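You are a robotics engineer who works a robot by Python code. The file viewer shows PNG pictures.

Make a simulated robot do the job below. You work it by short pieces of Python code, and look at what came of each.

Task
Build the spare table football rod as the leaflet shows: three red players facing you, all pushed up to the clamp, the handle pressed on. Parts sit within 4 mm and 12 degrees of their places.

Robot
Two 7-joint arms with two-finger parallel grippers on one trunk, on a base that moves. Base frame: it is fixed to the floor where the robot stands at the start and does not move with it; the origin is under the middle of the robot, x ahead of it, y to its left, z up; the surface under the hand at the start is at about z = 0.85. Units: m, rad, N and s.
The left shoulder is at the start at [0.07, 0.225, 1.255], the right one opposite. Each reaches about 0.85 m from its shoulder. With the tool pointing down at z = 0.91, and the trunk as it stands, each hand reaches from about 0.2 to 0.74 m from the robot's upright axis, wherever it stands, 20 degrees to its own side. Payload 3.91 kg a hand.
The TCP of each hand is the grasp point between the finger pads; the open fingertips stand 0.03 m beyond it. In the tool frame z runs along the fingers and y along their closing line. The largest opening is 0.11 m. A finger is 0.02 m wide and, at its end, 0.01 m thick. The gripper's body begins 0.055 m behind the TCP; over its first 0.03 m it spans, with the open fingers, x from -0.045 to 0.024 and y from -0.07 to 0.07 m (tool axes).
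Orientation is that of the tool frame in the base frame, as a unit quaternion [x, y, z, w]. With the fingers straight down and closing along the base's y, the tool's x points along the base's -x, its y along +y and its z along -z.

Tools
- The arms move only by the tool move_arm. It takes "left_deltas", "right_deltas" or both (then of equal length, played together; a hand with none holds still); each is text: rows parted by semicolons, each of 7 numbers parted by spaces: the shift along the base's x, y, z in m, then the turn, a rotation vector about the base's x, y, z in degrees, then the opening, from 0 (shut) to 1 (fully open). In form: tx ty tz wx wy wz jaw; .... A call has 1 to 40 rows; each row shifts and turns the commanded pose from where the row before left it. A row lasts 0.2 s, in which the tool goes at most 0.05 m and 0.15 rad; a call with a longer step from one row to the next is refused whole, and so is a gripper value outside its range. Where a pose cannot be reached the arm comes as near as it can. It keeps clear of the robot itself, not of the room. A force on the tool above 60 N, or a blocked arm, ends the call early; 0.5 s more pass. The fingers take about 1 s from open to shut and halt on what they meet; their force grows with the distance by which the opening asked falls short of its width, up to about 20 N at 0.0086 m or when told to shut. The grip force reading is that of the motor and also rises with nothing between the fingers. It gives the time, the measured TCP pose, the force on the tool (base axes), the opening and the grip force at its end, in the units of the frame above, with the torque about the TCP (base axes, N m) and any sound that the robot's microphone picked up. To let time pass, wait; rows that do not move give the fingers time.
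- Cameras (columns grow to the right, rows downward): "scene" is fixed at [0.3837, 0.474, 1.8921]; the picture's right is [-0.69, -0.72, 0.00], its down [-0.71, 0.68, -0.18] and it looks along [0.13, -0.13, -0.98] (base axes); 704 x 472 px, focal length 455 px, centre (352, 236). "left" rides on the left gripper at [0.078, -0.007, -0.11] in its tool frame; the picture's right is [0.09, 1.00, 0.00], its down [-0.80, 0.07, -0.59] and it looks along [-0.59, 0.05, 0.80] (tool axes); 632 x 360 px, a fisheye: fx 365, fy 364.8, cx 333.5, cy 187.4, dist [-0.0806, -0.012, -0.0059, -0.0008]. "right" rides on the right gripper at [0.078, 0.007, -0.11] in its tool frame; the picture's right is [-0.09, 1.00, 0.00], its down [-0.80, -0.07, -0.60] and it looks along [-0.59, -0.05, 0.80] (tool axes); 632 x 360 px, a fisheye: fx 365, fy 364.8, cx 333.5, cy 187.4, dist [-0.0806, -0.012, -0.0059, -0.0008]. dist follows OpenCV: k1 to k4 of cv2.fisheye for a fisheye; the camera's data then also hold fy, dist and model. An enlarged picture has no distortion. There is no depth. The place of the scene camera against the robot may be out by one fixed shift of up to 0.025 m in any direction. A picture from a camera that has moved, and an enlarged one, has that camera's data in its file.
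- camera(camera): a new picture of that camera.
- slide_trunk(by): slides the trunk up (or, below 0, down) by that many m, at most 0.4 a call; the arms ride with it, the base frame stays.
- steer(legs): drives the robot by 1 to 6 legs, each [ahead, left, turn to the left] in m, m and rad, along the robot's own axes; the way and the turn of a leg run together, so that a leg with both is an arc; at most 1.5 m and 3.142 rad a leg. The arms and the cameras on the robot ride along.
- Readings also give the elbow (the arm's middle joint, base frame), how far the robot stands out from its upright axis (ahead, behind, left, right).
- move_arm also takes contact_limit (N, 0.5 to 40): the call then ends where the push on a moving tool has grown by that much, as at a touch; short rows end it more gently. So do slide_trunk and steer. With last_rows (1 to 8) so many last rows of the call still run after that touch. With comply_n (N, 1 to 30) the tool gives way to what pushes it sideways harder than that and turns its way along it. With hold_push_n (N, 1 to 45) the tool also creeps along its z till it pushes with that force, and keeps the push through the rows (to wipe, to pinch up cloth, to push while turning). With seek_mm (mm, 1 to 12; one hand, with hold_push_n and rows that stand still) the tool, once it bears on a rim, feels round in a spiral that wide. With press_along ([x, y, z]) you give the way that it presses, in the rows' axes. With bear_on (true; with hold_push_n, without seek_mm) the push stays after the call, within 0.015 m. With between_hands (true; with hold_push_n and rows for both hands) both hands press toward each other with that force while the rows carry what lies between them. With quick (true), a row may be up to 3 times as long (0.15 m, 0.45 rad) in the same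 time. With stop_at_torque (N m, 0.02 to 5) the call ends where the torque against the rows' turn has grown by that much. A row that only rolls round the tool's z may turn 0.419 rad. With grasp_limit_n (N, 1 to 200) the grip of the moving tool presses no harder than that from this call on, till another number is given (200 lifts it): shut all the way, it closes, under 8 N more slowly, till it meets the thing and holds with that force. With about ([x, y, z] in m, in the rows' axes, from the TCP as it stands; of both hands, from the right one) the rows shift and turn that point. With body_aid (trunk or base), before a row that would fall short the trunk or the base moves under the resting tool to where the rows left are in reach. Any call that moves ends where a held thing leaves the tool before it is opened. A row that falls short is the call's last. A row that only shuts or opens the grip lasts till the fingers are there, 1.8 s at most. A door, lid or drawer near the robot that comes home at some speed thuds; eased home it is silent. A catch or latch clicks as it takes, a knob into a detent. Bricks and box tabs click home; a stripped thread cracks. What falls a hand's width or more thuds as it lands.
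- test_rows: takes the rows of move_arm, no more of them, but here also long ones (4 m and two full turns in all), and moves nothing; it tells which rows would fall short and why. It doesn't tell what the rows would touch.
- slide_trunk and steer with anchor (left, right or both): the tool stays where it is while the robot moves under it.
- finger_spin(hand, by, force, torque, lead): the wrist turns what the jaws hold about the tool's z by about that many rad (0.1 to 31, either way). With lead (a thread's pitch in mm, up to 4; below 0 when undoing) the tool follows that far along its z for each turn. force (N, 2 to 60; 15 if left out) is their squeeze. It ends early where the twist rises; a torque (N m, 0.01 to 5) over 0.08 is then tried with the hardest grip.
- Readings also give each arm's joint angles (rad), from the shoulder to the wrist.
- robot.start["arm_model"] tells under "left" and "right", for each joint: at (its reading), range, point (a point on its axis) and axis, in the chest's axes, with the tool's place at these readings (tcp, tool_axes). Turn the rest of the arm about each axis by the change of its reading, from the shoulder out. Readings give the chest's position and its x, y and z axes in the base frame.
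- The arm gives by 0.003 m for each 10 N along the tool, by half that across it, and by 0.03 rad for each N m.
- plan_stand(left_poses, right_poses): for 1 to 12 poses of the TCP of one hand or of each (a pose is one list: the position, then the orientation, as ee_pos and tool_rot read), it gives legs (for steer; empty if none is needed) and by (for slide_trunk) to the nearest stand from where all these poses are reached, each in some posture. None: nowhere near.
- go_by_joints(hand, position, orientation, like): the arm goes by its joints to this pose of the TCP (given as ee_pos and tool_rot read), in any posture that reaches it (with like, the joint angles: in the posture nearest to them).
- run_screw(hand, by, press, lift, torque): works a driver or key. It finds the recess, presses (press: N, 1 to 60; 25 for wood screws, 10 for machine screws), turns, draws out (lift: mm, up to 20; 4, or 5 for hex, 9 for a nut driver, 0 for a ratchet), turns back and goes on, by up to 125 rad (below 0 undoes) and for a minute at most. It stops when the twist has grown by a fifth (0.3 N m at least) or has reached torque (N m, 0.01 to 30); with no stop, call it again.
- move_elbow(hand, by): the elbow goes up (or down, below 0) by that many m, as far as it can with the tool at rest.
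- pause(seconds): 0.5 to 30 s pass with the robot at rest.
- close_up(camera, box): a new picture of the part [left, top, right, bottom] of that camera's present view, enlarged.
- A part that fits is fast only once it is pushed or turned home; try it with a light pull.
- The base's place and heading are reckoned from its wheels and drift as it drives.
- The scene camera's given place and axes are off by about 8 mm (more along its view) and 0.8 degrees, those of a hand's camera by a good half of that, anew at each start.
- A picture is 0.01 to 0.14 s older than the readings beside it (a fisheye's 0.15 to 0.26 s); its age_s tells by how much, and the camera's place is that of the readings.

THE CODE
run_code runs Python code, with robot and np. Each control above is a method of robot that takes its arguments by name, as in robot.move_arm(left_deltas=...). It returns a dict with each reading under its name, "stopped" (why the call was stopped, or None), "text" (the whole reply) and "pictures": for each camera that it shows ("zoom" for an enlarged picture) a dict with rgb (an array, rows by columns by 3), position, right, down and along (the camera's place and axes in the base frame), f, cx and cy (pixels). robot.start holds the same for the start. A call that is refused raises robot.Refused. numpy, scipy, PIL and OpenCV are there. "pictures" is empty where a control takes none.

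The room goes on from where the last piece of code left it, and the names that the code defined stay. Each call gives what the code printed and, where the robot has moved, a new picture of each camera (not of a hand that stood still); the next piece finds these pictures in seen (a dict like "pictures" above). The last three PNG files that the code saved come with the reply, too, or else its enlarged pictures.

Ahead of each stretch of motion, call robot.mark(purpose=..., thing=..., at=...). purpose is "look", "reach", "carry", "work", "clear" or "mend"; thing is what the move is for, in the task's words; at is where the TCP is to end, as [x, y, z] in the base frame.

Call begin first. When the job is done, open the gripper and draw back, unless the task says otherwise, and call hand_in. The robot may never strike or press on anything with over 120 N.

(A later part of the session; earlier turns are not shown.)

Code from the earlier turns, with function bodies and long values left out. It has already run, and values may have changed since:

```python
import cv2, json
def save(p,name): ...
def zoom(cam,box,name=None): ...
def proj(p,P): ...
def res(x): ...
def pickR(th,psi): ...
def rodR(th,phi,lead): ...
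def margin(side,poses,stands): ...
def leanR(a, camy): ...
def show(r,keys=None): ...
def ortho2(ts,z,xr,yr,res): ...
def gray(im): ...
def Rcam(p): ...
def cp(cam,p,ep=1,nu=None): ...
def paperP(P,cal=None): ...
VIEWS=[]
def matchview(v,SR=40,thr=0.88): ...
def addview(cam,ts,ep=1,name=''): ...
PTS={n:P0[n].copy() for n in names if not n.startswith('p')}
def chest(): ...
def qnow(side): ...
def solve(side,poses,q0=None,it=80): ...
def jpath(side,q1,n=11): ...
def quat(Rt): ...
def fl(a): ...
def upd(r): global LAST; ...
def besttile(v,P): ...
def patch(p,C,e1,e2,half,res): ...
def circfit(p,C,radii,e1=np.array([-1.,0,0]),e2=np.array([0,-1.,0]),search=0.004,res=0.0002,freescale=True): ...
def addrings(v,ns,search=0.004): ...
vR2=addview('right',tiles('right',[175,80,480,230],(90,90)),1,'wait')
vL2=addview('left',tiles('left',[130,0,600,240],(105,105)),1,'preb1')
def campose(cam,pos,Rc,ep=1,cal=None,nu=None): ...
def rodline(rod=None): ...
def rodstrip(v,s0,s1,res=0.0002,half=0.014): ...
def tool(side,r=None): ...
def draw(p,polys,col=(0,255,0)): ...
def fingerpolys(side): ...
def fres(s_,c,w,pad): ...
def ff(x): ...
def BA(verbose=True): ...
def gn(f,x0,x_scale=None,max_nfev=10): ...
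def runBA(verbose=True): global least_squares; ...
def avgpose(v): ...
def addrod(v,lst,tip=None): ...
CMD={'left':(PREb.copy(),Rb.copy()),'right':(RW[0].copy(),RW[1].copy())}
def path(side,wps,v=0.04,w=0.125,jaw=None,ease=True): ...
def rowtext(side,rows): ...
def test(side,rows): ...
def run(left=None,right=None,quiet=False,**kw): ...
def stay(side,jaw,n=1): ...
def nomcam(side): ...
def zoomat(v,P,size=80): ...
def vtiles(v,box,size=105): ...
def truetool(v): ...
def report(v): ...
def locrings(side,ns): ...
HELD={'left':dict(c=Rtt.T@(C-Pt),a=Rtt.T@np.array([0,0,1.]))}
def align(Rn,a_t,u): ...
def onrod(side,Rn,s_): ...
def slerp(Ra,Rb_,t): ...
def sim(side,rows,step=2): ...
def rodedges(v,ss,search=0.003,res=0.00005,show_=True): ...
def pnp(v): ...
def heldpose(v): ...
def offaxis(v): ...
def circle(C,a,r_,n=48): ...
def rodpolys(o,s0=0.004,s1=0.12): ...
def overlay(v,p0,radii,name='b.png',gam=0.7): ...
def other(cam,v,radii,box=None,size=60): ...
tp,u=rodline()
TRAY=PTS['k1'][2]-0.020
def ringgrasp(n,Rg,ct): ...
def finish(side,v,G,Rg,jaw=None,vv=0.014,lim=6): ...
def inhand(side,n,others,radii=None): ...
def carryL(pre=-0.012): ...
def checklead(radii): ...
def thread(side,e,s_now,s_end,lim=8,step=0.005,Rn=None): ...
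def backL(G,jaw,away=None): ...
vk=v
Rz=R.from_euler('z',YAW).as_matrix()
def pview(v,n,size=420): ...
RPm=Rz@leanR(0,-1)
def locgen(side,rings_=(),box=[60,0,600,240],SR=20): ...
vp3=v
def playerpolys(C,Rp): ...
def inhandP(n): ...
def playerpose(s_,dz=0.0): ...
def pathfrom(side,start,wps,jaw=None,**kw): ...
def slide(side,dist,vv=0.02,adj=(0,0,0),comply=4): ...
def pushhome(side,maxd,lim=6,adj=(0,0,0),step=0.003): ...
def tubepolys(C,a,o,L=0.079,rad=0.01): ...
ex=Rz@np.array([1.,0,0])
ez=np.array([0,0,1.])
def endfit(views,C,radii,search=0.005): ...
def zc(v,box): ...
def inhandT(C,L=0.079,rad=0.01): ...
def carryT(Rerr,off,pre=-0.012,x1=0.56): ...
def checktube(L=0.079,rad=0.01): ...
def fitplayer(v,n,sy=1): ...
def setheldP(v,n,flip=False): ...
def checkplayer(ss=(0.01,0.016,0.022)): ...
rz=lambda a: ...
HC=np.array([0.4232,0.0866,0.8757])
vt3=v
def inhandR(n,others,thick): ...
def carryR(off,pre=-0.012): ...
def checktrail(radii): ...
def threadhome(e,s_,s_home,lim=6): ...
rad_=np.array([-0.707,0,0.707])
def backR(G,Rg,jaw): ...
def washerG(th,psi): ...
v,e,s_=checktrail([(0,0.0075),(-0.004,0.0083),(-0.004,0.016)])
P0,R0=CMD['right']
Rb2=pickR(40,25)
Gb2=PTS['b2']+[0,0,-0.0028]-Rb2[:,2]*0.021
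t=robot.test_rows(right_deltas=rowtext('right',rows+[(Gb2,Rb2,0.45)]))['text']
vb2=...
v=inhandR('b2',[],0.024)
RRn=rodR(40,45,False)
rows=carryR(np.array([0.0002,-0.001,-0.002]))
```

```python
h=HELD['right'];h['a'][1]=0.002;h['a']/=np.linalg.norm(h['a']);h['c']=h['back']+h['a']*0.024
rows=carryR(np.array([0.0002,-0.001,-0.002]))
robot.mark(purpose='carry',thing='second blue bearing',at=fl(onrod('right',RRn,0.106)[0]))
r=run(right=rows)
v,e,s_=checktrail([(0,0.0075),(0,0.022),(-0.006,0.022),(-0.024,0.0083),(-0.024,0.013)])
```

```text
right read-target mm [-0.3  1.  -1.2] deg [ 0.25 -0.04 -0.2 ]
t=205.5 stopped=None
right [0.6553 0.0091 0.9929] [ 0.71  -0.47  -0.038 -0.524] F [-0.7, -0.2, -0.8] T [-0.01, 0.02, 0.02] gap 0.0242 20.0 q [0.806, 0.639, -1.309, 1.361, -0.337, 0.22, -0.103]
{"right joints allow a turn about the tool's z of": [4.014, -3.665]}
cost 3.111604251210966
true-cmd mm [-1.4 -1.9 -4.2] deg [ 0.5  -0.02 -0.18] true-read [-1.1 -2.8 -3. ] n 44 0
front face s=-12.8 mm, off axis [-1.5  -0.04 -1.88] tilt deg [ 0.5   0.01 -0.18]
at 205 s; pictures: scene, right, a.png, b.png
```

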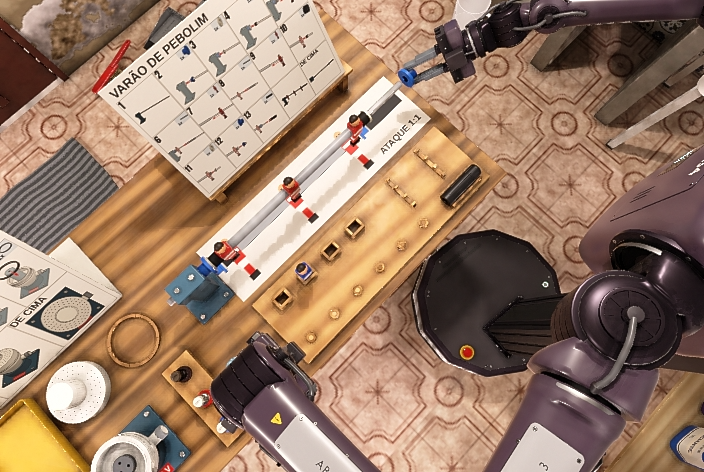

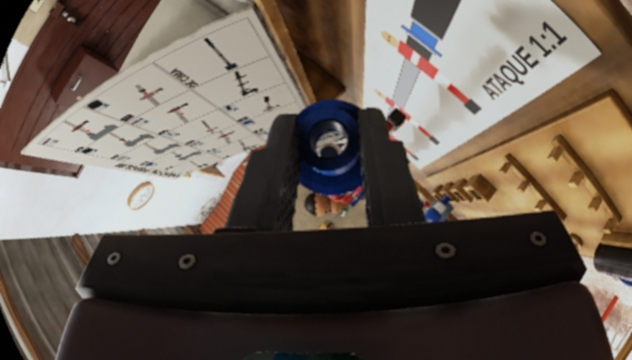

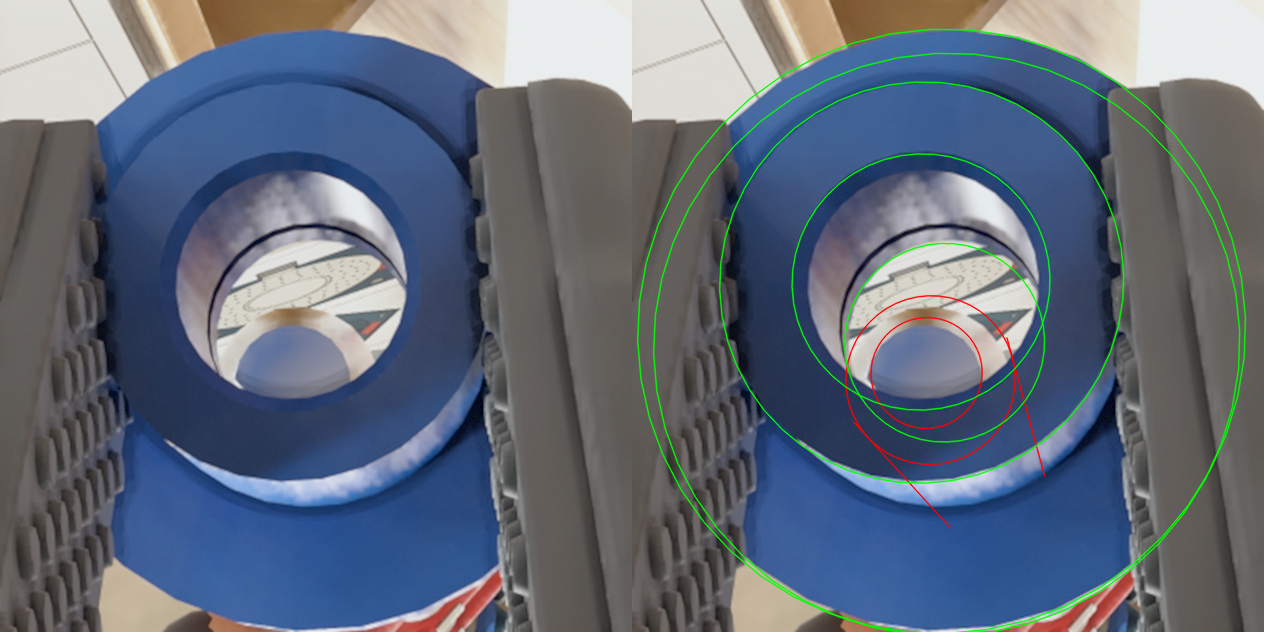

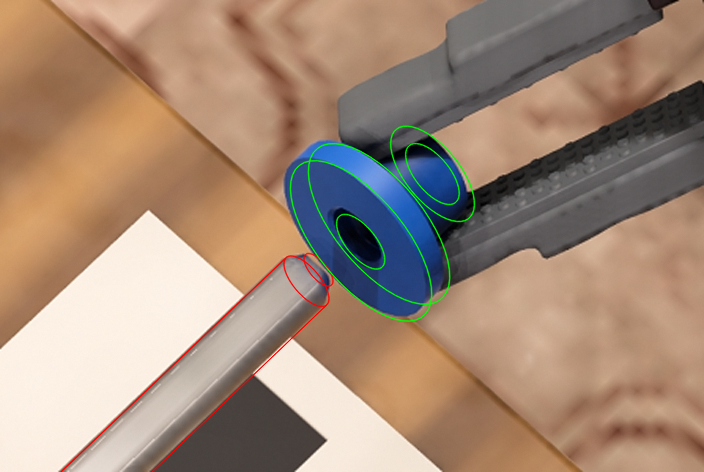

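```python
robot.mark(purpose='work',thing='second blue bearing',at=fl(onrod('right',RRn,0.106)[0]))
r=threadhome(np.array([-0.0008,0,-0.0023]),s_,0.1065,lim=8)
v=locgen('right');offaxis(v)
save(zoom('scene',[335,85,415,139]),'a.png')
# handle geometry from stored views
o=endfit([vp3,vk,vL2,VIEWS[1],vb2],HC+u*0.055+[0,0,-0.001],[0.016,0.008],0.003);save(o,'b.png')
```

```text
right read-target mm [ 0.1 -1.8 -3.9] deg [ 0.25 -0.04 -0.2 ]
t=207.4 stopped=None
right [0.6555 0.0441 0.9925] [ 0.71  -0.47  -0.038 -0.524] F [0.2, 0.0, 0.4] T [-0.03, -0.02, 0.02] gap 0.0242 20.1 q [0.805, 0.564, -1.312, 1.356, -0.33, 0.152, -0.101]
{"right joints allow a turn about the tool's z of": [4.014, -3.665]}
6 every row is in reach
right read-target mm [ 0.2  0.4 -2.9] deg [ 0.06 -0.13 -0.12]
t=209.0 stopped=None
right [0.6539 0.1158 0.9935] [ 0.711 -0.469 -0.037 -0.523] F [-0.6, -0.9, 0.0] T [-0.02, 0.0, 0.0] gap 0.0242 19.8 q [0.803, 0.41, -1.325, 1.306, -0.305, 0.047, -0.105]
{"right joints allow a turn about the tool's z of": [3.84, -3.84]}
right read-target mm [ -0.4 -10.1  -0.6] deg [-0.03  0.18 -0.21]
t=211.0 stopped=stopped in row 7 (right hand): the force on the tool changed by as much as was asked; the commanded pose now lies on the row's line, as far along as the tool got
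right [0.653  0.1267 0.9929] [ 0.71  -0.471 -0.037 -0.522] F [-1.9, -3.2, 2.2] T [0.02, -0.03, 0.03] gap 0.0242 19.9 q [0.801, 0.379, -1.325, 1.292, -0.304, 0.026, -0.105]
{"right joints allow a turn about the tool's z of": [3.665, -3.84]}
cost 2.8871470392873455
true-cmd mm [-0.2 -1.7 -0.9] deg [ 0.21 -0.1  -0.15] true-read [-0.2 -1.7 -0.9] n 37 0
front face s=105.9 mm, off axis [0.27 0.01 0.11] tilt deg [ 0.24  0.01 -0.48]
   t64 [5.6 0.1 5.2] 0.764
   t50 [-0.5 -0.   0.8] 0.998
   preb1 [-0.  -0.  -2.4] 1.000
   start [-0. -0. -3.] 1.013
   t199 [-0.  -0.   1.7] 0.970
(array([0.4227, 0.1401, 0.8737]), [0.005122504859107606, 0.0015692646194395944, 0.002083980042170855, 0.0025379024921695476, 0.0009053303009103866])
at 211 s; pictures: scene, right, a.png, b.png
```

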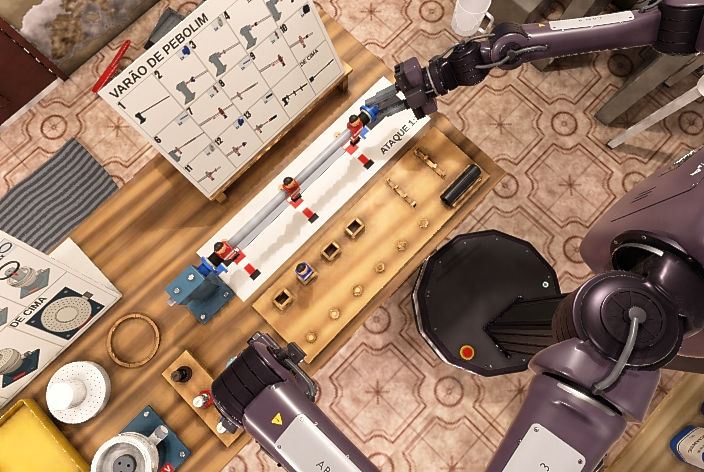

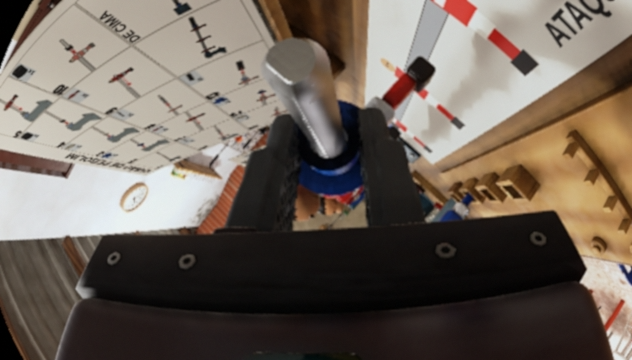

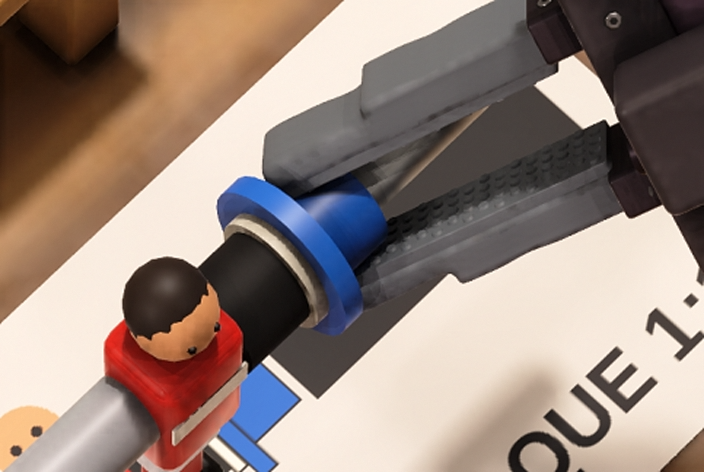

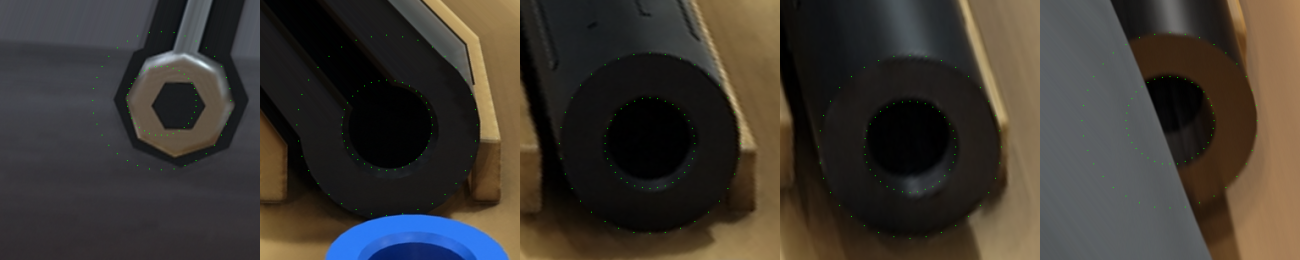

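```python
HC=np.array([0.4231,0.0853,0.8738])
def vview(v,C,span=0.07,size=520,upv=(0.05,0,1),polys=None,gam=0.7):
    o,_=campose(v['cam'],v['pos'],v['Rc'],v['ep'],nu=v['nu'])
    al=C-o;D=np.linalg.norm(al);al/=D;rt=np.cross(al,upv);rt/=np.linalg.norm(rt);dn=np.cross(al,rt)
    q=dict(position=o,right=rt,down=dn,along=al,f=size*D/span,cx=size/2,cy=size/2)
    g=(np.arange(size)+0.5-size/2)/q['f'];A,B=np.meshgrid(g,g);P=o+al+A.reshape(-1,1)*rt+B.reshape(-1,1)*dn
    out=np.zeros((size,size,3),np.uint8);best=np.full((size,size),-1.0)
    for p0 in v['tiles']:
        p=cp(v['cam'],p0,v['ep'],v['nu']);uv=proj(p,P).reshape(size,size,2).astype(np.float32)-0.5;h,w_=p['rgb'].shape[:2]
        m=np.minimum(np.minimum(uv[...,0],w_-1-uv[...,0]),np.minimum(uv[...,1],h-1-uv[...,1]));s=(m>best)&(m>0)
        if s.any(): out[s]=cv2.remap(p['rgb'],uv[...,0],uv[...,1],cv2.INTER_LINEAR)[s];best[s]=m[s]
    q['rgb']=(255*(out/255.)**gam).astype(np.uint8)
    return draw(q,polys) if polys is not None else q['rgb']
def rails(hh=0.012,xi=0.017,xo=0.022,L=0.048):
    out=[]
    for s in (-1,1):
        for sy in (-1,1):
            out.append(np.array([HC+ex*s*a+u*sy*L+ez*(TRAY+b-HC[2]) for a,b in [(xi,0),(xo,0),(xo,hh),(xi,hh),(xi,0)]]))
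        for a in (xi,xo): out.append(np.array([HC+ex*s*a+u*sy*L+ez*(TRAY+hh-HC[2]) for sy in (-1,1)]))
    return out+[circle(HC+u*0.055,u,0.016),circle(HC-u*0.055,u,0.016)]
Cf=HC+u*0.05;Cr=HC-u*0.05
save(np.vstack([np.hstack([vview(w_,Cf,polys=rails()) for w_ in (vL2,vk,vb2)]),np.hstack([vview(w_,C_,polys=rails()) for w_,C_ in ((vt3,Cf),(vR2,Cr),(VIEWS[1],Cf))])]),'a.png')
```

```text
at 211 s; pictures: a.png
```

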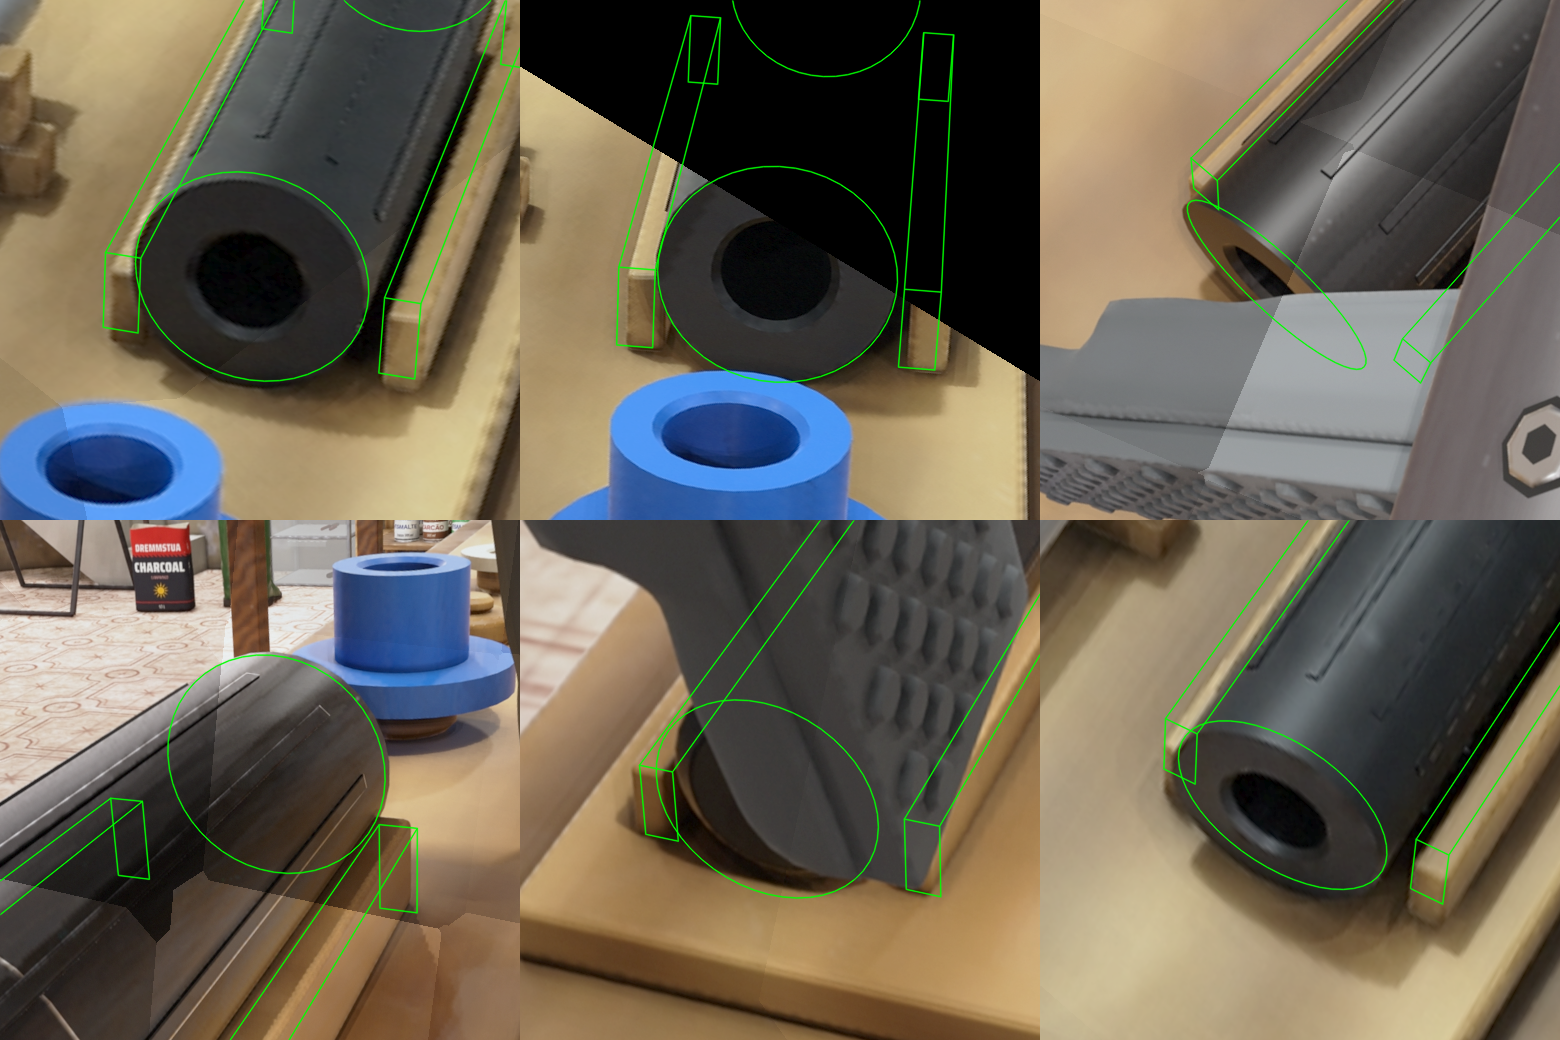

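```python
P0,R0=CMD['right']
robot.mark(purpose='clear',thing='second blue bearing',at=fl(P0-R0[:,2]*0.025+rad_*0.025))
r=run(right=stay('right',0.4),quiet=True)
Gh=HC+[0,0,0.0267]
A=P0-R0[:,2]*0.025+rad_*0.025
rows=path('right',[(A,R0,0.4),(np.array([0.52,0.095,1.005]),slerp(R0,RPm,0.55),0.38),(Gh+[0.008,0,0.055],slerp(R0,RPm,0.96),0.36),(Gh+[0,0,0.024],RPm,0.36)],v=0.04,w=0.135)
later=[(Gh,RPm,0.36),(Gh+[0,0,0.04],RPm,0.36),(np.array([0.55,-0.01,1.0]),RPm,0.36),(np.array([0.667,-0.015,1.01]),RPm,0.36),(np.array([0.664,0.09,1.01]),RPm,0.36)]
t=robot.test_rows(right_deltas=rowtext('right',rows+later))['text'];print(t);sim('right',rows+later,2)
```

```text
right read-target mm [1.  0.7 2. ] deg [ 0.06  0.06 -0.14]
{"right joints allow a turn about the tool's z of": [3.665, -3.84]}
right hand would fall short: row 17 (row 17: the arm would meet the robot's body; short by 0.019 m and 0.0 rad; the last pose is in reach with the trunk moved by -0.1 m; with body_aid the robot looks for a place from which the rows are in reach)
0 [0.643 0.119 1.006] lowest [0.64  0.135 0.966] [ 0.8   0.43 -1.32  1.37 -0.31 -0.   -0.09] 0.000 elbow [ 0.33 -0.28  1.2 ] wrist [ 0.56 -0.03  1.09]
2 [0.598 0.102 1.021] lowest [0.592 0.115 0.979] [ 0.8   0.54 -1.31  1.63 -0.43 -0.24  0.05] 0.000 elbow [ 0.32 -0.31  1.21] wrist [ 0.52 -0.03  1.13]
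4 [0.558 0.098 1.014] lowest [0.546 0.104 0.972] [ 0.85  0.52 -1.32  1.73 -0.69 -0.49  0.31] 0.000 elbow [ 0.33 -0.31  1.22] wrist [ 0.49 -0.01  1.16]
6 [0.516 0.095 1.004] lowest [0.498 0.093 0.964] [ 0.91  0.42 -1.34  1.75 -1.03 -0.64  0.66] 0.000 elbow [ 0.35 -0.28  1.23] wrist [0.46 0.02 1.17]
8 [0.464 0.088 0.984] lowest [0.44  0.081 0.948] [ 1.03  0.3  -1.51  1.73 -1.29 -0.61  1.08] 0.000 elbow [ 0.38 -0.25  1.25] wrist [0.44 0.05 1.17]
10 [0.427 0.085 0.943] lowest [0.397 0.075 0.912] [ 1.18  0.12 -1.79  1.6  -1.29 -0.41  1.34] 0.000 elbow [ 0.41 -0.2   1.28] wrist [0.42 0.08 1.13]
12 [0.423 0.085 0.901] lowest [0.453 0.096 0.87 ] [ 1.18  0.06 -1.93  1.49 -1.16 -0.36  1.32] 0.000 elbow [ 0.41 -0.18  1.27] wrist [0.42 0.09 1.09]
14 [ 0.55 -0.01  1.  ] lowest [0.58  0.001 0.97 ] [ 1.51  0.26 -1.93  1.48 -1.2  -0.03  1.11] 0.000 elbow [ 0.42 -0.24  1.37] wrist [ 0.55 -0.01  1.19]
16 [0.664 0.09  1.01 ] lowest [0.694 0.101 0.98 ] [ 1.45 -0.4  -2.27  0.4  -1.17  0.53  0.86] 0.023 elbow [ 0.41 -0.05  1.35] wrist [0.67 0.08 1.2 ]
at 212 s; pictures: scene, right
```

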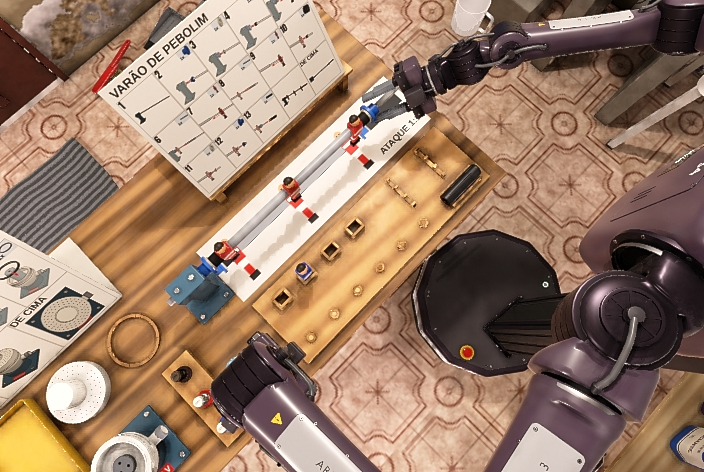

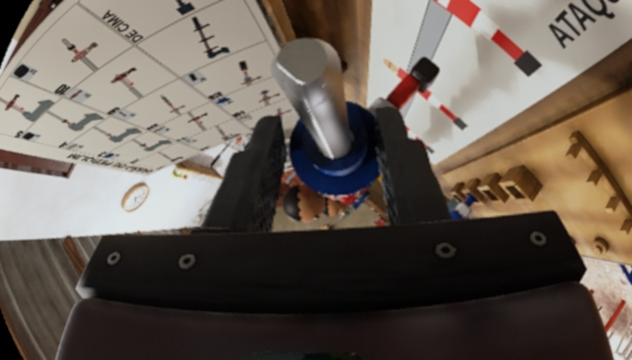

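```python
for ph in (60,50,40):
    Rh=Rz@rodR(90,ph,False)
    pts_=[tp+u*(s_-0.055)-Rh[:,2]*0.0267 for s_ in (-0.012,0.04,0.078,0.1)]
    later=[(Gh,RPm,0.36),(Gh+[0,0,0.04],RPm,0.36),(np.array([0.55,-0.01,1.0]),slerp(RPm,Rh,0.7),0.36)]+[(p_,Rh,0.36) for p_ in pts_]
    print(ph,robot.test_rows(right_deltas=rowtext('right',rows+later))['text'])
    Q,e_,m_,pp=solve('right',[(p_,Rh) for p_ in pts_]);print(Q.round(2),m_.round(2))
```

```text
60 every row is in reach
[[ 0.66  0.31 -0.85  1.48 -0.89 -1.13  0.05]
 [ 0.64  0.18 -0.88  1.42 -0.77 -1.22 -0.05]
 [ 0.67  0.1  -0.93  1.35 -0.69 -1.25 -0.08]
 [ 0.68  0.04 -0.96  1.31 -0.64 -1.26 -0.1 ]] [0.57 0.58 0.5  0.45]
50 every row is in reach
[[ 0.62  0.44 -1.05  1.62 -0.41 -1.09 -0.19]
 [ 0.64  0.31 -1.1   1.55 -0.29 -1.16 -0.26]
 [ 0.66  0.21 -1.15  1.48 -0.22 -1.19 -0.29]
 [ 0.67  0.16 -1.18  1.43 -0.18 -1.21 -0.31]] [0.84 0.71 0.62 0.56]
40 every row is in reach
[[ 0.58  0.5  -1.22  1.66  0.16 -1.02 -0.53]
 [ 0.62  0.36 -1.3   1.58  0.27 -1.07 -0.58]
 [ 0.65  0.25 -1.36  1.5   0.32 -1.1  -0.59]
 [ 0.67  0.19 -1.38  1.45  0.34 -1.12 -0.59]] [0.85 0.76 0.65 0.59]
at 212 s; pictures: scene
```

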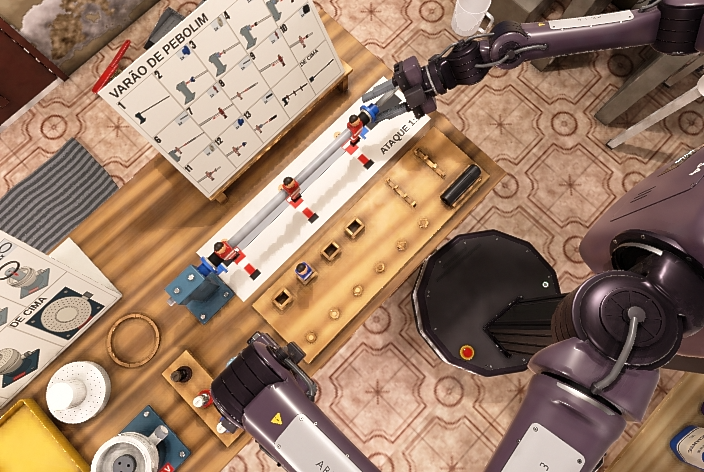

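```python
vlp=nomcam('left')
ims=[vview(w_,HC+u*0.055,span=0.036,gam=0.35) for w_ in (vL2,vk,VIEWS[1])]
save(np.hstack(ims),'c.png')
robot.mark(purpose='reach',thing='black handle',at=fl(Gh))
r=run(right=rows)
v=locgen('right');VIEWS.append(v)
p=zc(v,[230,20,440,230]);p['rgb']=(255*(p['rgb']/255.)**0.7).astype(np.uint8)
save(np.hstack([p['rgb'],draw(p,tubepolys(HC,u,p['position'],0.055,0.016)+rails(xo=0.021)[:-2])]),'a.png')
```

```text
right read-target mm [-0.3  1.7  2.3] deg [ 0.08  0.08 -0.04]
t=214.8 stopped=None
right [0.4228 0.087  0.9268] [ 0.716 -0.699 -0.001  0.   ] F [-0.4, 0.4, -0.2] T [0.0, 0.0, 0.05] gap 0.0401 0.1 q [1.08, 0.124, -1.719, 1.548, -1.344, -0.483, 1.293]
{"right joints allow a turn about the tool's z of": [1.745, -4.887]}
cost 5.1075238934688025
true-cmd mm [-0.1  0.6  2.6] deg [ 0.22  0.04 -0.18] true-read [ 0.2 -1.1  0.3] n 20 0
at 215 s; pictures: scene, right, c.png, a.png
```

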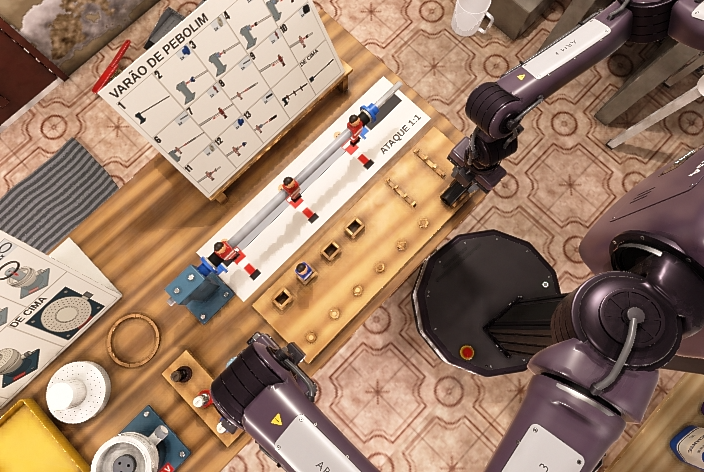

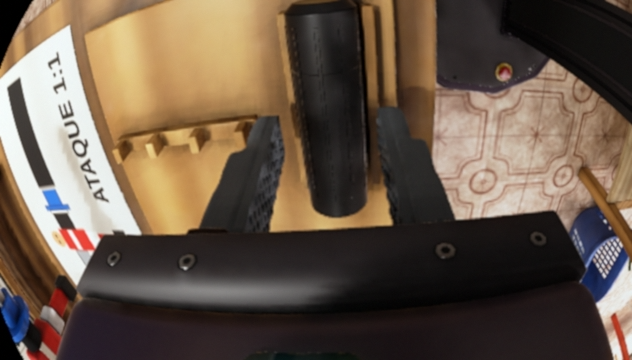

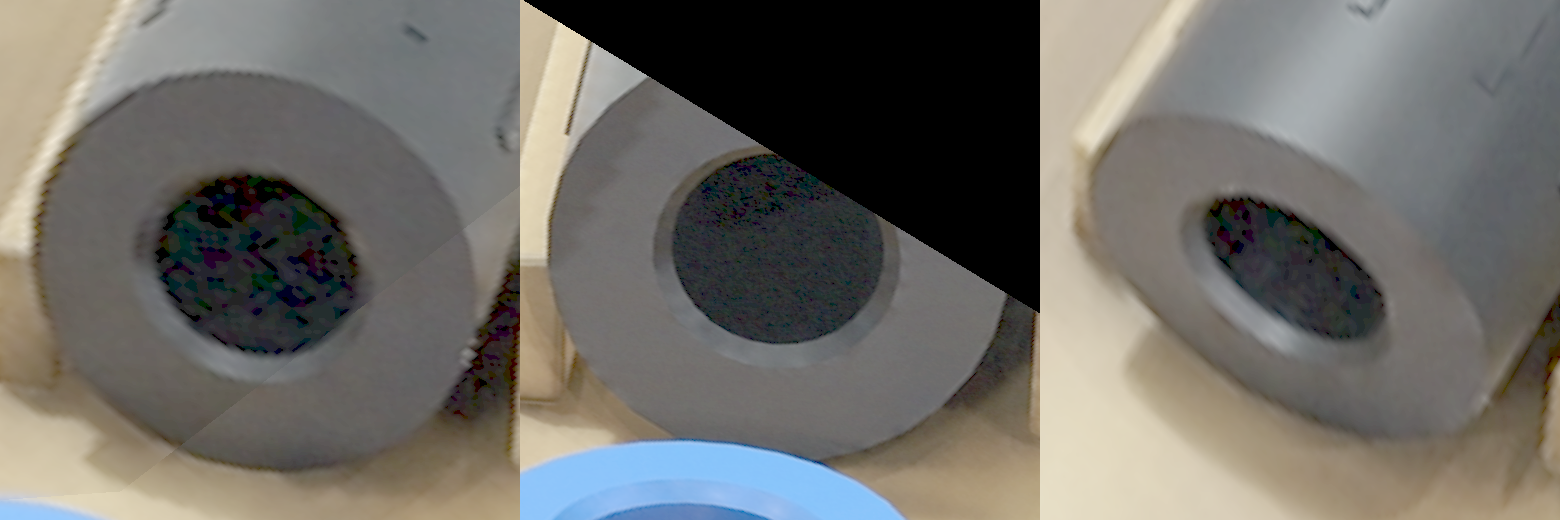

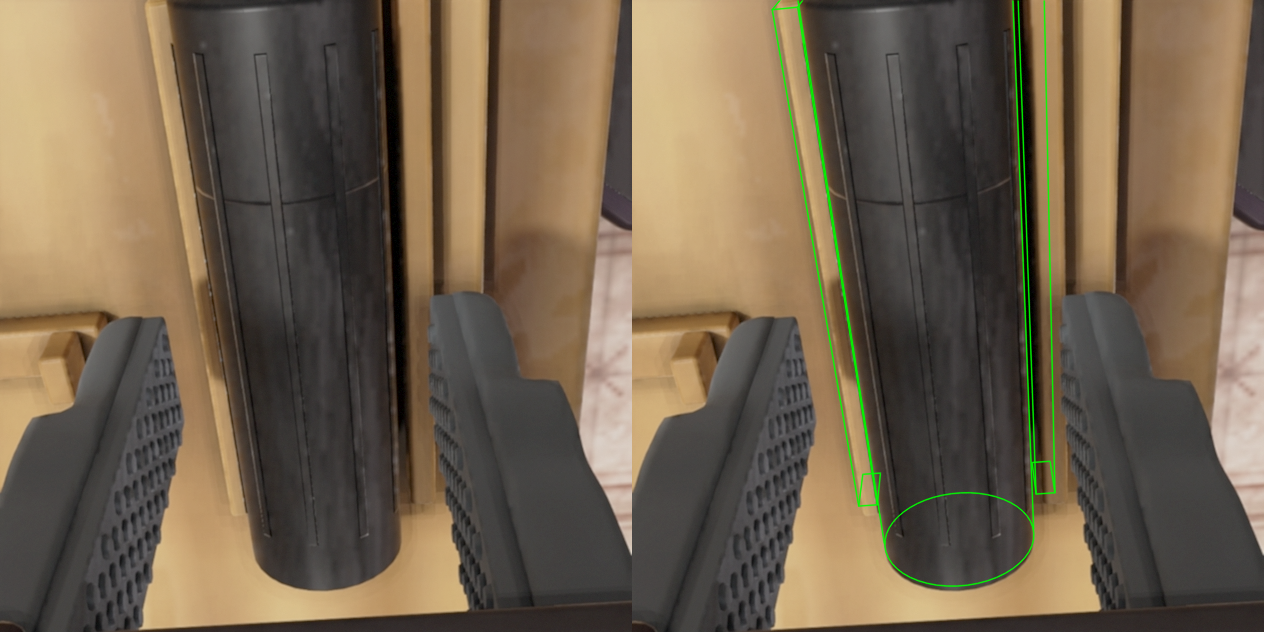

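```python
HC=HC+u*0.0008
Pt,Rtt=truetool(v);Rg=CMD['right'][1]@Rtt.T@RPm;err=Pt-CMD['right'][0]
Gc=HC+[0,0,0.026]-err;P0,R0=CMD['right']
zs=[0.019,0.014,0.009,0.005,0.003,0.0015,0.0,-0.0015,-0.003]
rows=[(Gc+[0,0,z],Rg,0.34) for z in zs];rows.append((rows[-1][0]+[0,0,0.0006],Rg,0.34))
r=run(right=rows,contact_limit=3,last_rows=1);print(r['text'][:200])
v=locgen('right');Pt,Rtt=truetool(v);print('tips below middle mm',(HC[2]-(Pt[2]-0.03))*1e3,'lateral',(Pt-HC)@ex*1e3)
p=zc(v,[230,60,440,230]);p['rgb']=(255*(p['rgb']/255.)**0.7).astype(np.uint8);save(p,'a.png')
```

```text
right read-target mm [0.1 1.3 8.2] deg [-0.02  0.12 -0.15]
t=217.2 stopped=None
right [0.4232 0.0868 0.903 ] [ 0.716 -0.698  0.001  0.002] F [0.2, -0.6, -0.3] T [0.01, -0.01, 0.01] gap 0.0371 0.0 q [1.093, 0.094, -1.813, 1.489, -1.243, -0.457, 1.267]
{"right joints allow a turn about the tool's z of": [1.92, -4.712], 'a touch in row 7; it went on from row 10': ''}
clock: 217.2
left_ee_pos: [0.4003, 0.619, 1.0686]
left_tool_rot: [0.698, 0.717, -0.001, -0.002]
left_wrist_force: [0.1, -0.7, -0.3]
left_torque: [0.01, 0.0, 0.0]
left_finger_gap: 0.1079
left_grip_forc
cost 2.1995325922245677
true-cmd mm [0.8 2.2 7.2] deg [ 0.12 -0.03 -0.32] true-read [ 0.7  0.9 -1. ] n 13 0
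tips below middle mm 1.811216375714353 lateral 0.8640325779228544
at 217 s; pictures: scene, right, a.png
```

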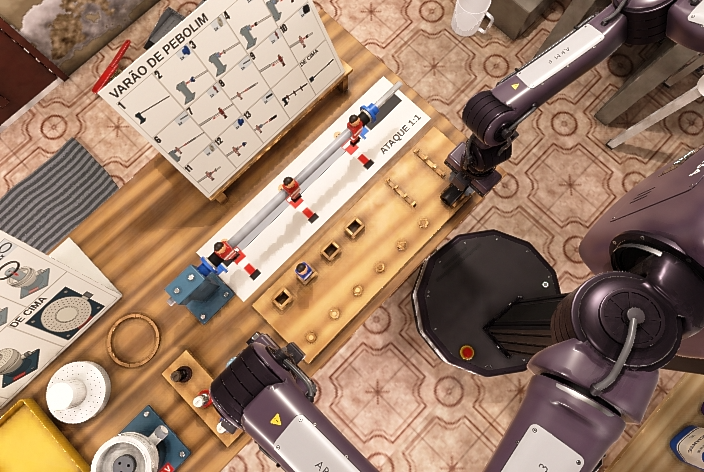

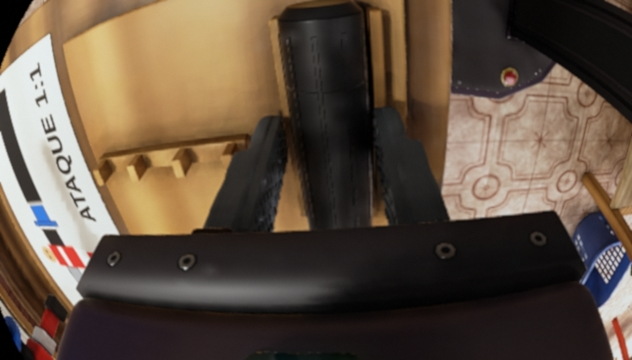

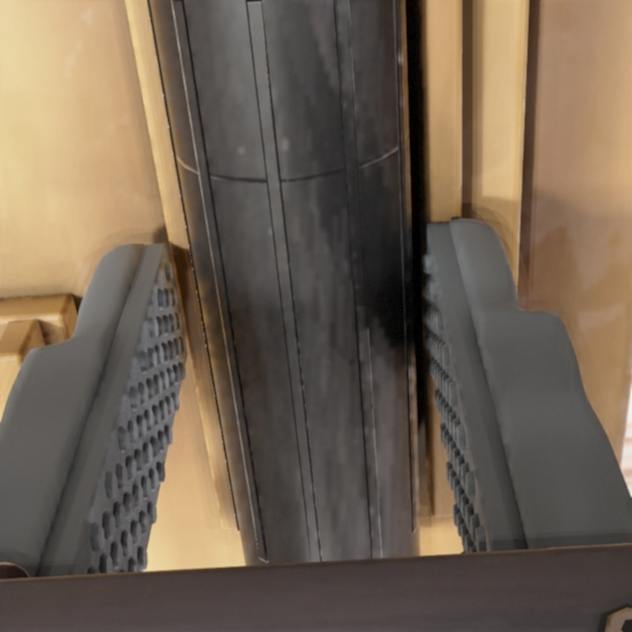

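```python
P0,R0=tool('right');CMD['right']=(P0,R0)
r=run(right=[(P0+[-0.0005,0,-0.0006],R0,0.34),(P0+[-0.0005,0,-0.0006],R0,0.0)]+[(P0+[-0.0005,0,-0.0006],R0,0.0)]*3);print(r.get('right_mean force'))
v=locgen('right');Pt,Rtt=truetool(v);print('tips below middle mm',(HC[2]-(Pt[2]-0.03))*1e3,'lateral',(Pt-HC)@ex*1e3)
p=zc(v,[230,10,440,230]);p['rgb']=(255*(p['rgb']/255.)**0.7).astype(np.uint8)
save(np.hstack([p['rgb'],draw(p,tubepolys(HC,u,p['position'],0.055,0.016))]),'a.png')
```

```text
right read-target mm [ 0.5  0.7 -0.5] deg [0. 0. 0.]
t=218.5 stopped=None
right [0.4232 0.0875 0.9019] [ 0.716 -0.698  0.001  0.002] F [1.1, -0.2, 0.3] T [0.02, -0.02, -0.01] gap 0.0306 19.8 q [1.093, 0.091, -1.815, 1.489, -1.244, -0.457, 1.269]
{"right joints allow a turn about the tool's z of": [1.92, -4.712]}
[0.21, -0.01, -0.05]
cost 0.49541304977222816
true-cmd mm [ 0.1  0.1 -0.6] deg [ 0.13 -0.15 -0.11] true-read [-0.4 -0.6 -0.1] n 11 0
tips below middle mm 1.9529737664161217 lateral -0.25705032437406117
at 219 s; pictures: scene, right, a.png
```

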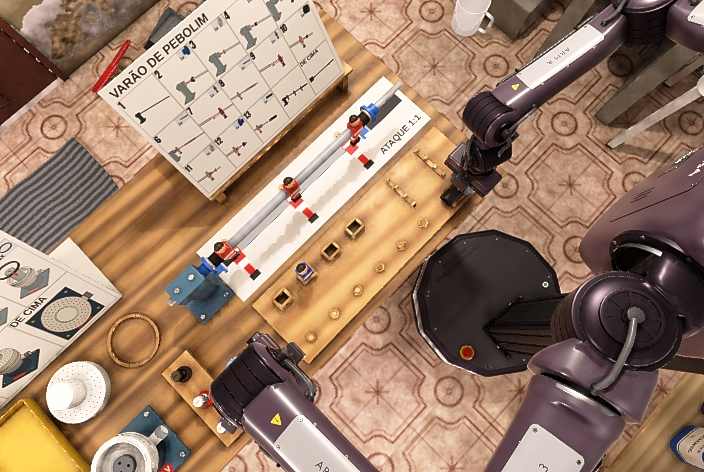

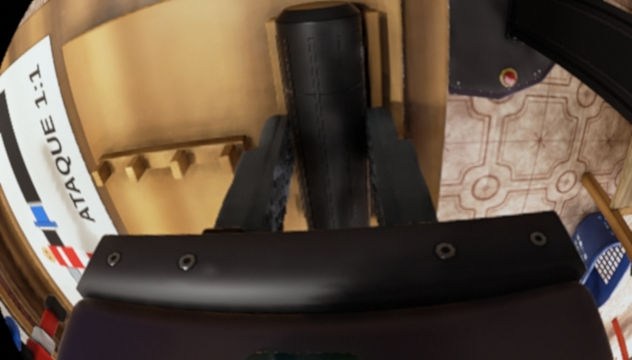

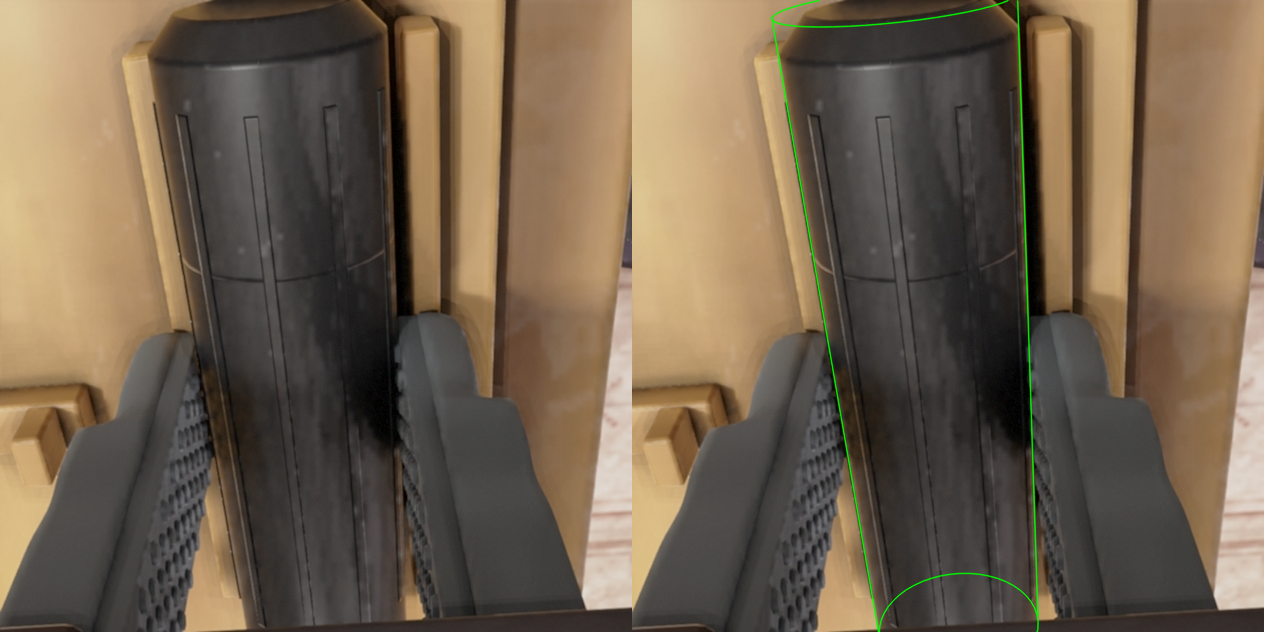

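```python
c_=Rtt.T@(HC-Pt);c_[1]=0;a_=Rtt.T@u;a_[1]=0;a_/=np.linalg.norm(a_)
HELD['right']=dict(c=c_+a_*0.055,a=a_);print(HELD['right'])
before=zoom('right',[230,10,440,230])
Rh=Rz@rodR(90,55,False)
robot.mark(purpose='carry',thing='black handle',at=fl(onrod('right',Rh,0.078)[0]))
P0,R0=CMD['right']
r=run(right=path('right',[(P0+[0,0,0.03],R0)],v=0.014))
after=zoom('right',[230,10,440,230])
v=nomcam('right');C,a,Rt=heldpose(v);p=zc(v,[230,10,440,230]);p['rgb']=(255*(p['rgb']/255.)**0.7).astype(np.uint8)
save(np.hstack([(255*(before['rgb']/255.)**0.7).astype(np.uint8),draw(p,tubepolys(C-a*0.055,a,p['position'],0.055,0.016))]),'a.png')
```

```text
{'c': array([-0.0542,  0.    ,  0.0279]), 'a': array([-1.    ,  0.    , -0.0021])}
right read-target mm [ 2.2  1.9 -0.2] deg [0. 0. 0.]
t=219.7 stopped=None
right [0.4249 0.0887 0.9322] [ 0.716 -0.698  0.001  0.002] F [0.2, -0.7, 0.2] T [0.04, -0.02, -0.03] gap 0.0306 20.0 q [1.178, 0.093, -1.824, 1.569, -1.283, -0.396, 1.36]
{"right joints allow a turn about the tool's z of": [1.745, -4.189]}
at 220 s; pictures: scene, right, a.png
```

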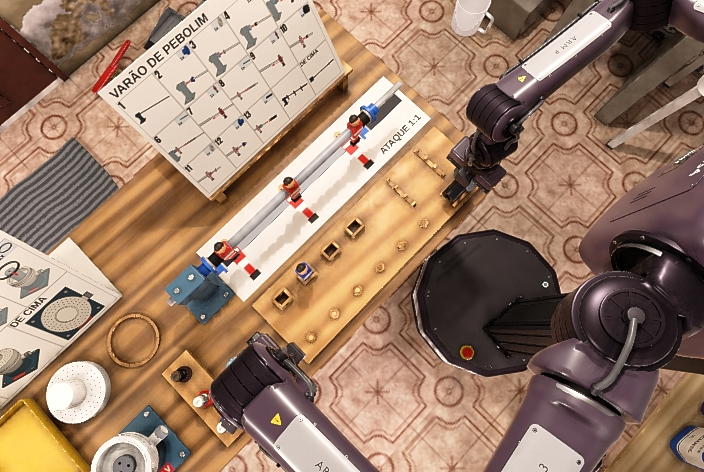

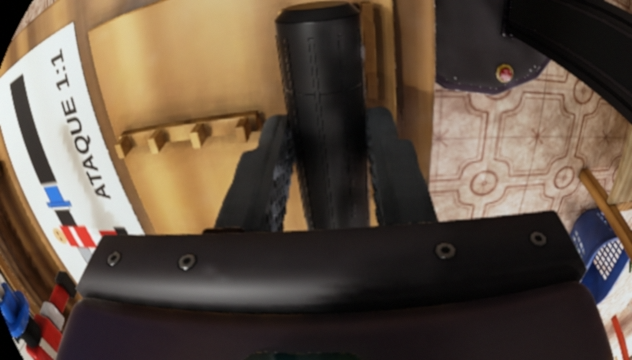

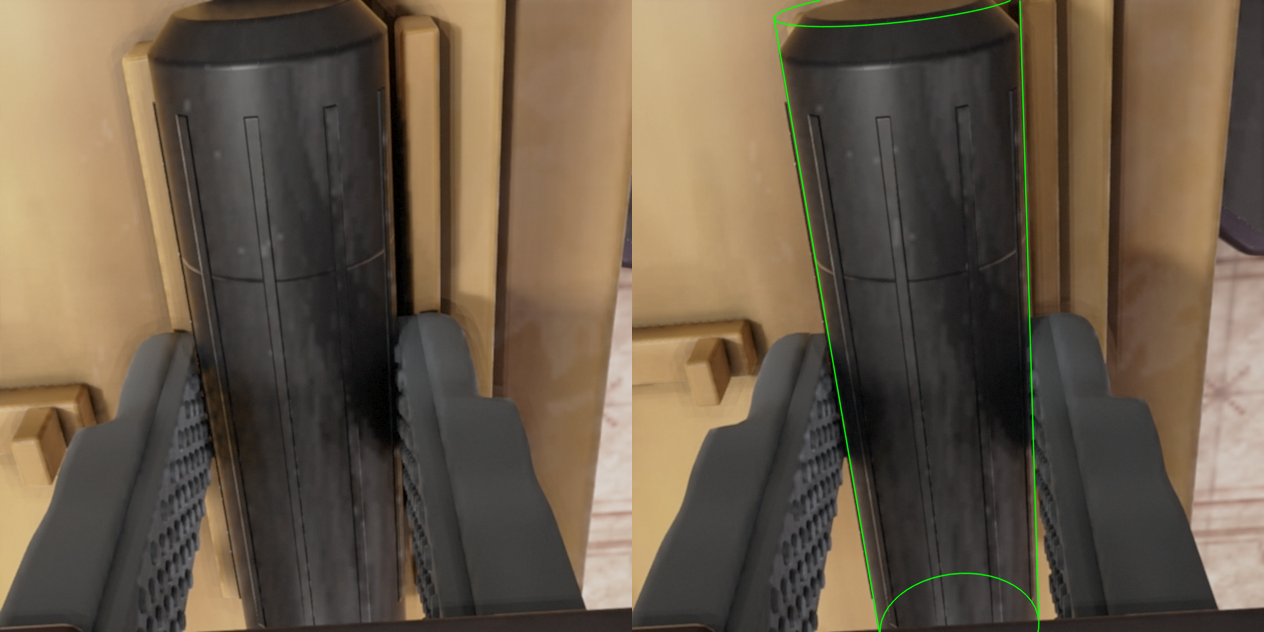

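```python
Pp,Rp=onrod('right',Rh,-0.012);Pp=Pp-np.array([0.0003,0.0,-0.001])+np.array([-0.0003,0,0.0004]);P0,R0=CMD['right']
rows=path('right',[(np.array([0.49,0.035,0.985]),slerp(R0,Rp,0.4)),(Pp+[-0.045,-0.005,0.0],slerp(R0,Rp,0.92)),(Pp,Rp)],v=0.035,w=0.11)
t=robot.test_rows(right_deltas=rowtext('right',rows))['text'];print(t,len(rows));assert 'every row' in t
r=run(right=rows)
def checkhandle():
    v=locgen('right');e,s_=offaxis(v);C,a,Rt=heldpose(v)
    p=zc(v,[230,10,440,230]);p['rgb']=(255*(p['rgb']/255.)**0.7).astype(np.uint8);im1=draw(p,tubepolys(C-a*0.055,a,p['position'],0.055,0.016))
    full=robot.camera(camera='scene')['pictures']['scene'];uv=proj(cp('scene',full),C)[0]
    p=cp('scene',zoom('scene',[int(uv[0]-52),int(uv[1]-35),int(uv[0]+52),int(uv[1]+35)]));p['rgb']=(255*(p['rgb']/255.)**0.6).astype(np.uint8)
    p['rgb']=draw(p,rodpolys(p['position'],s1=0.08),(255,0,0));im2=draw(p,tubepolys(C-a*0.055,a,p['position'],0.055,0.016)+[circle(C,a,0.0085)])
    save(np.hstack([im1,cv2.resize(im2,(943,632))]),'a.png');return v,e,s_
v,e,s_=checkhandle()
```

```text
every row is in reach 9
right read-target mm [-2.3 -2.2 -0.9] deg [-0.01  0.1   0.06]
t=222.0 stopped=None
right [ 0.6474 -0.0133  1.0059] [ 0.683 -0.666  0.21  -0.214] F [1.1, -0.9, -1.1] T [0.0, 0.01, 0.02] gap 0.0306 20.2 q [1.431, 0.377, -1.925, 1.567, -0.815, -0.654, 0.934]
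{"right joints allow a turn about the tool's z of": [4.712, -4.363]}
cost 1.0336560742869056
true-cmd mm [-0.7 -2.2 -2.2] deg [-0.01  0.02 -0.01] true-read [ 1.6  0.1 -1.4] n 9 0
front face s=-14.1 mm, off axis [-1.31 -0.03 -0.84] tilt deg [-0.01 -0.   -0.01]
at 222 s; pictures: scene, right, a.png
```

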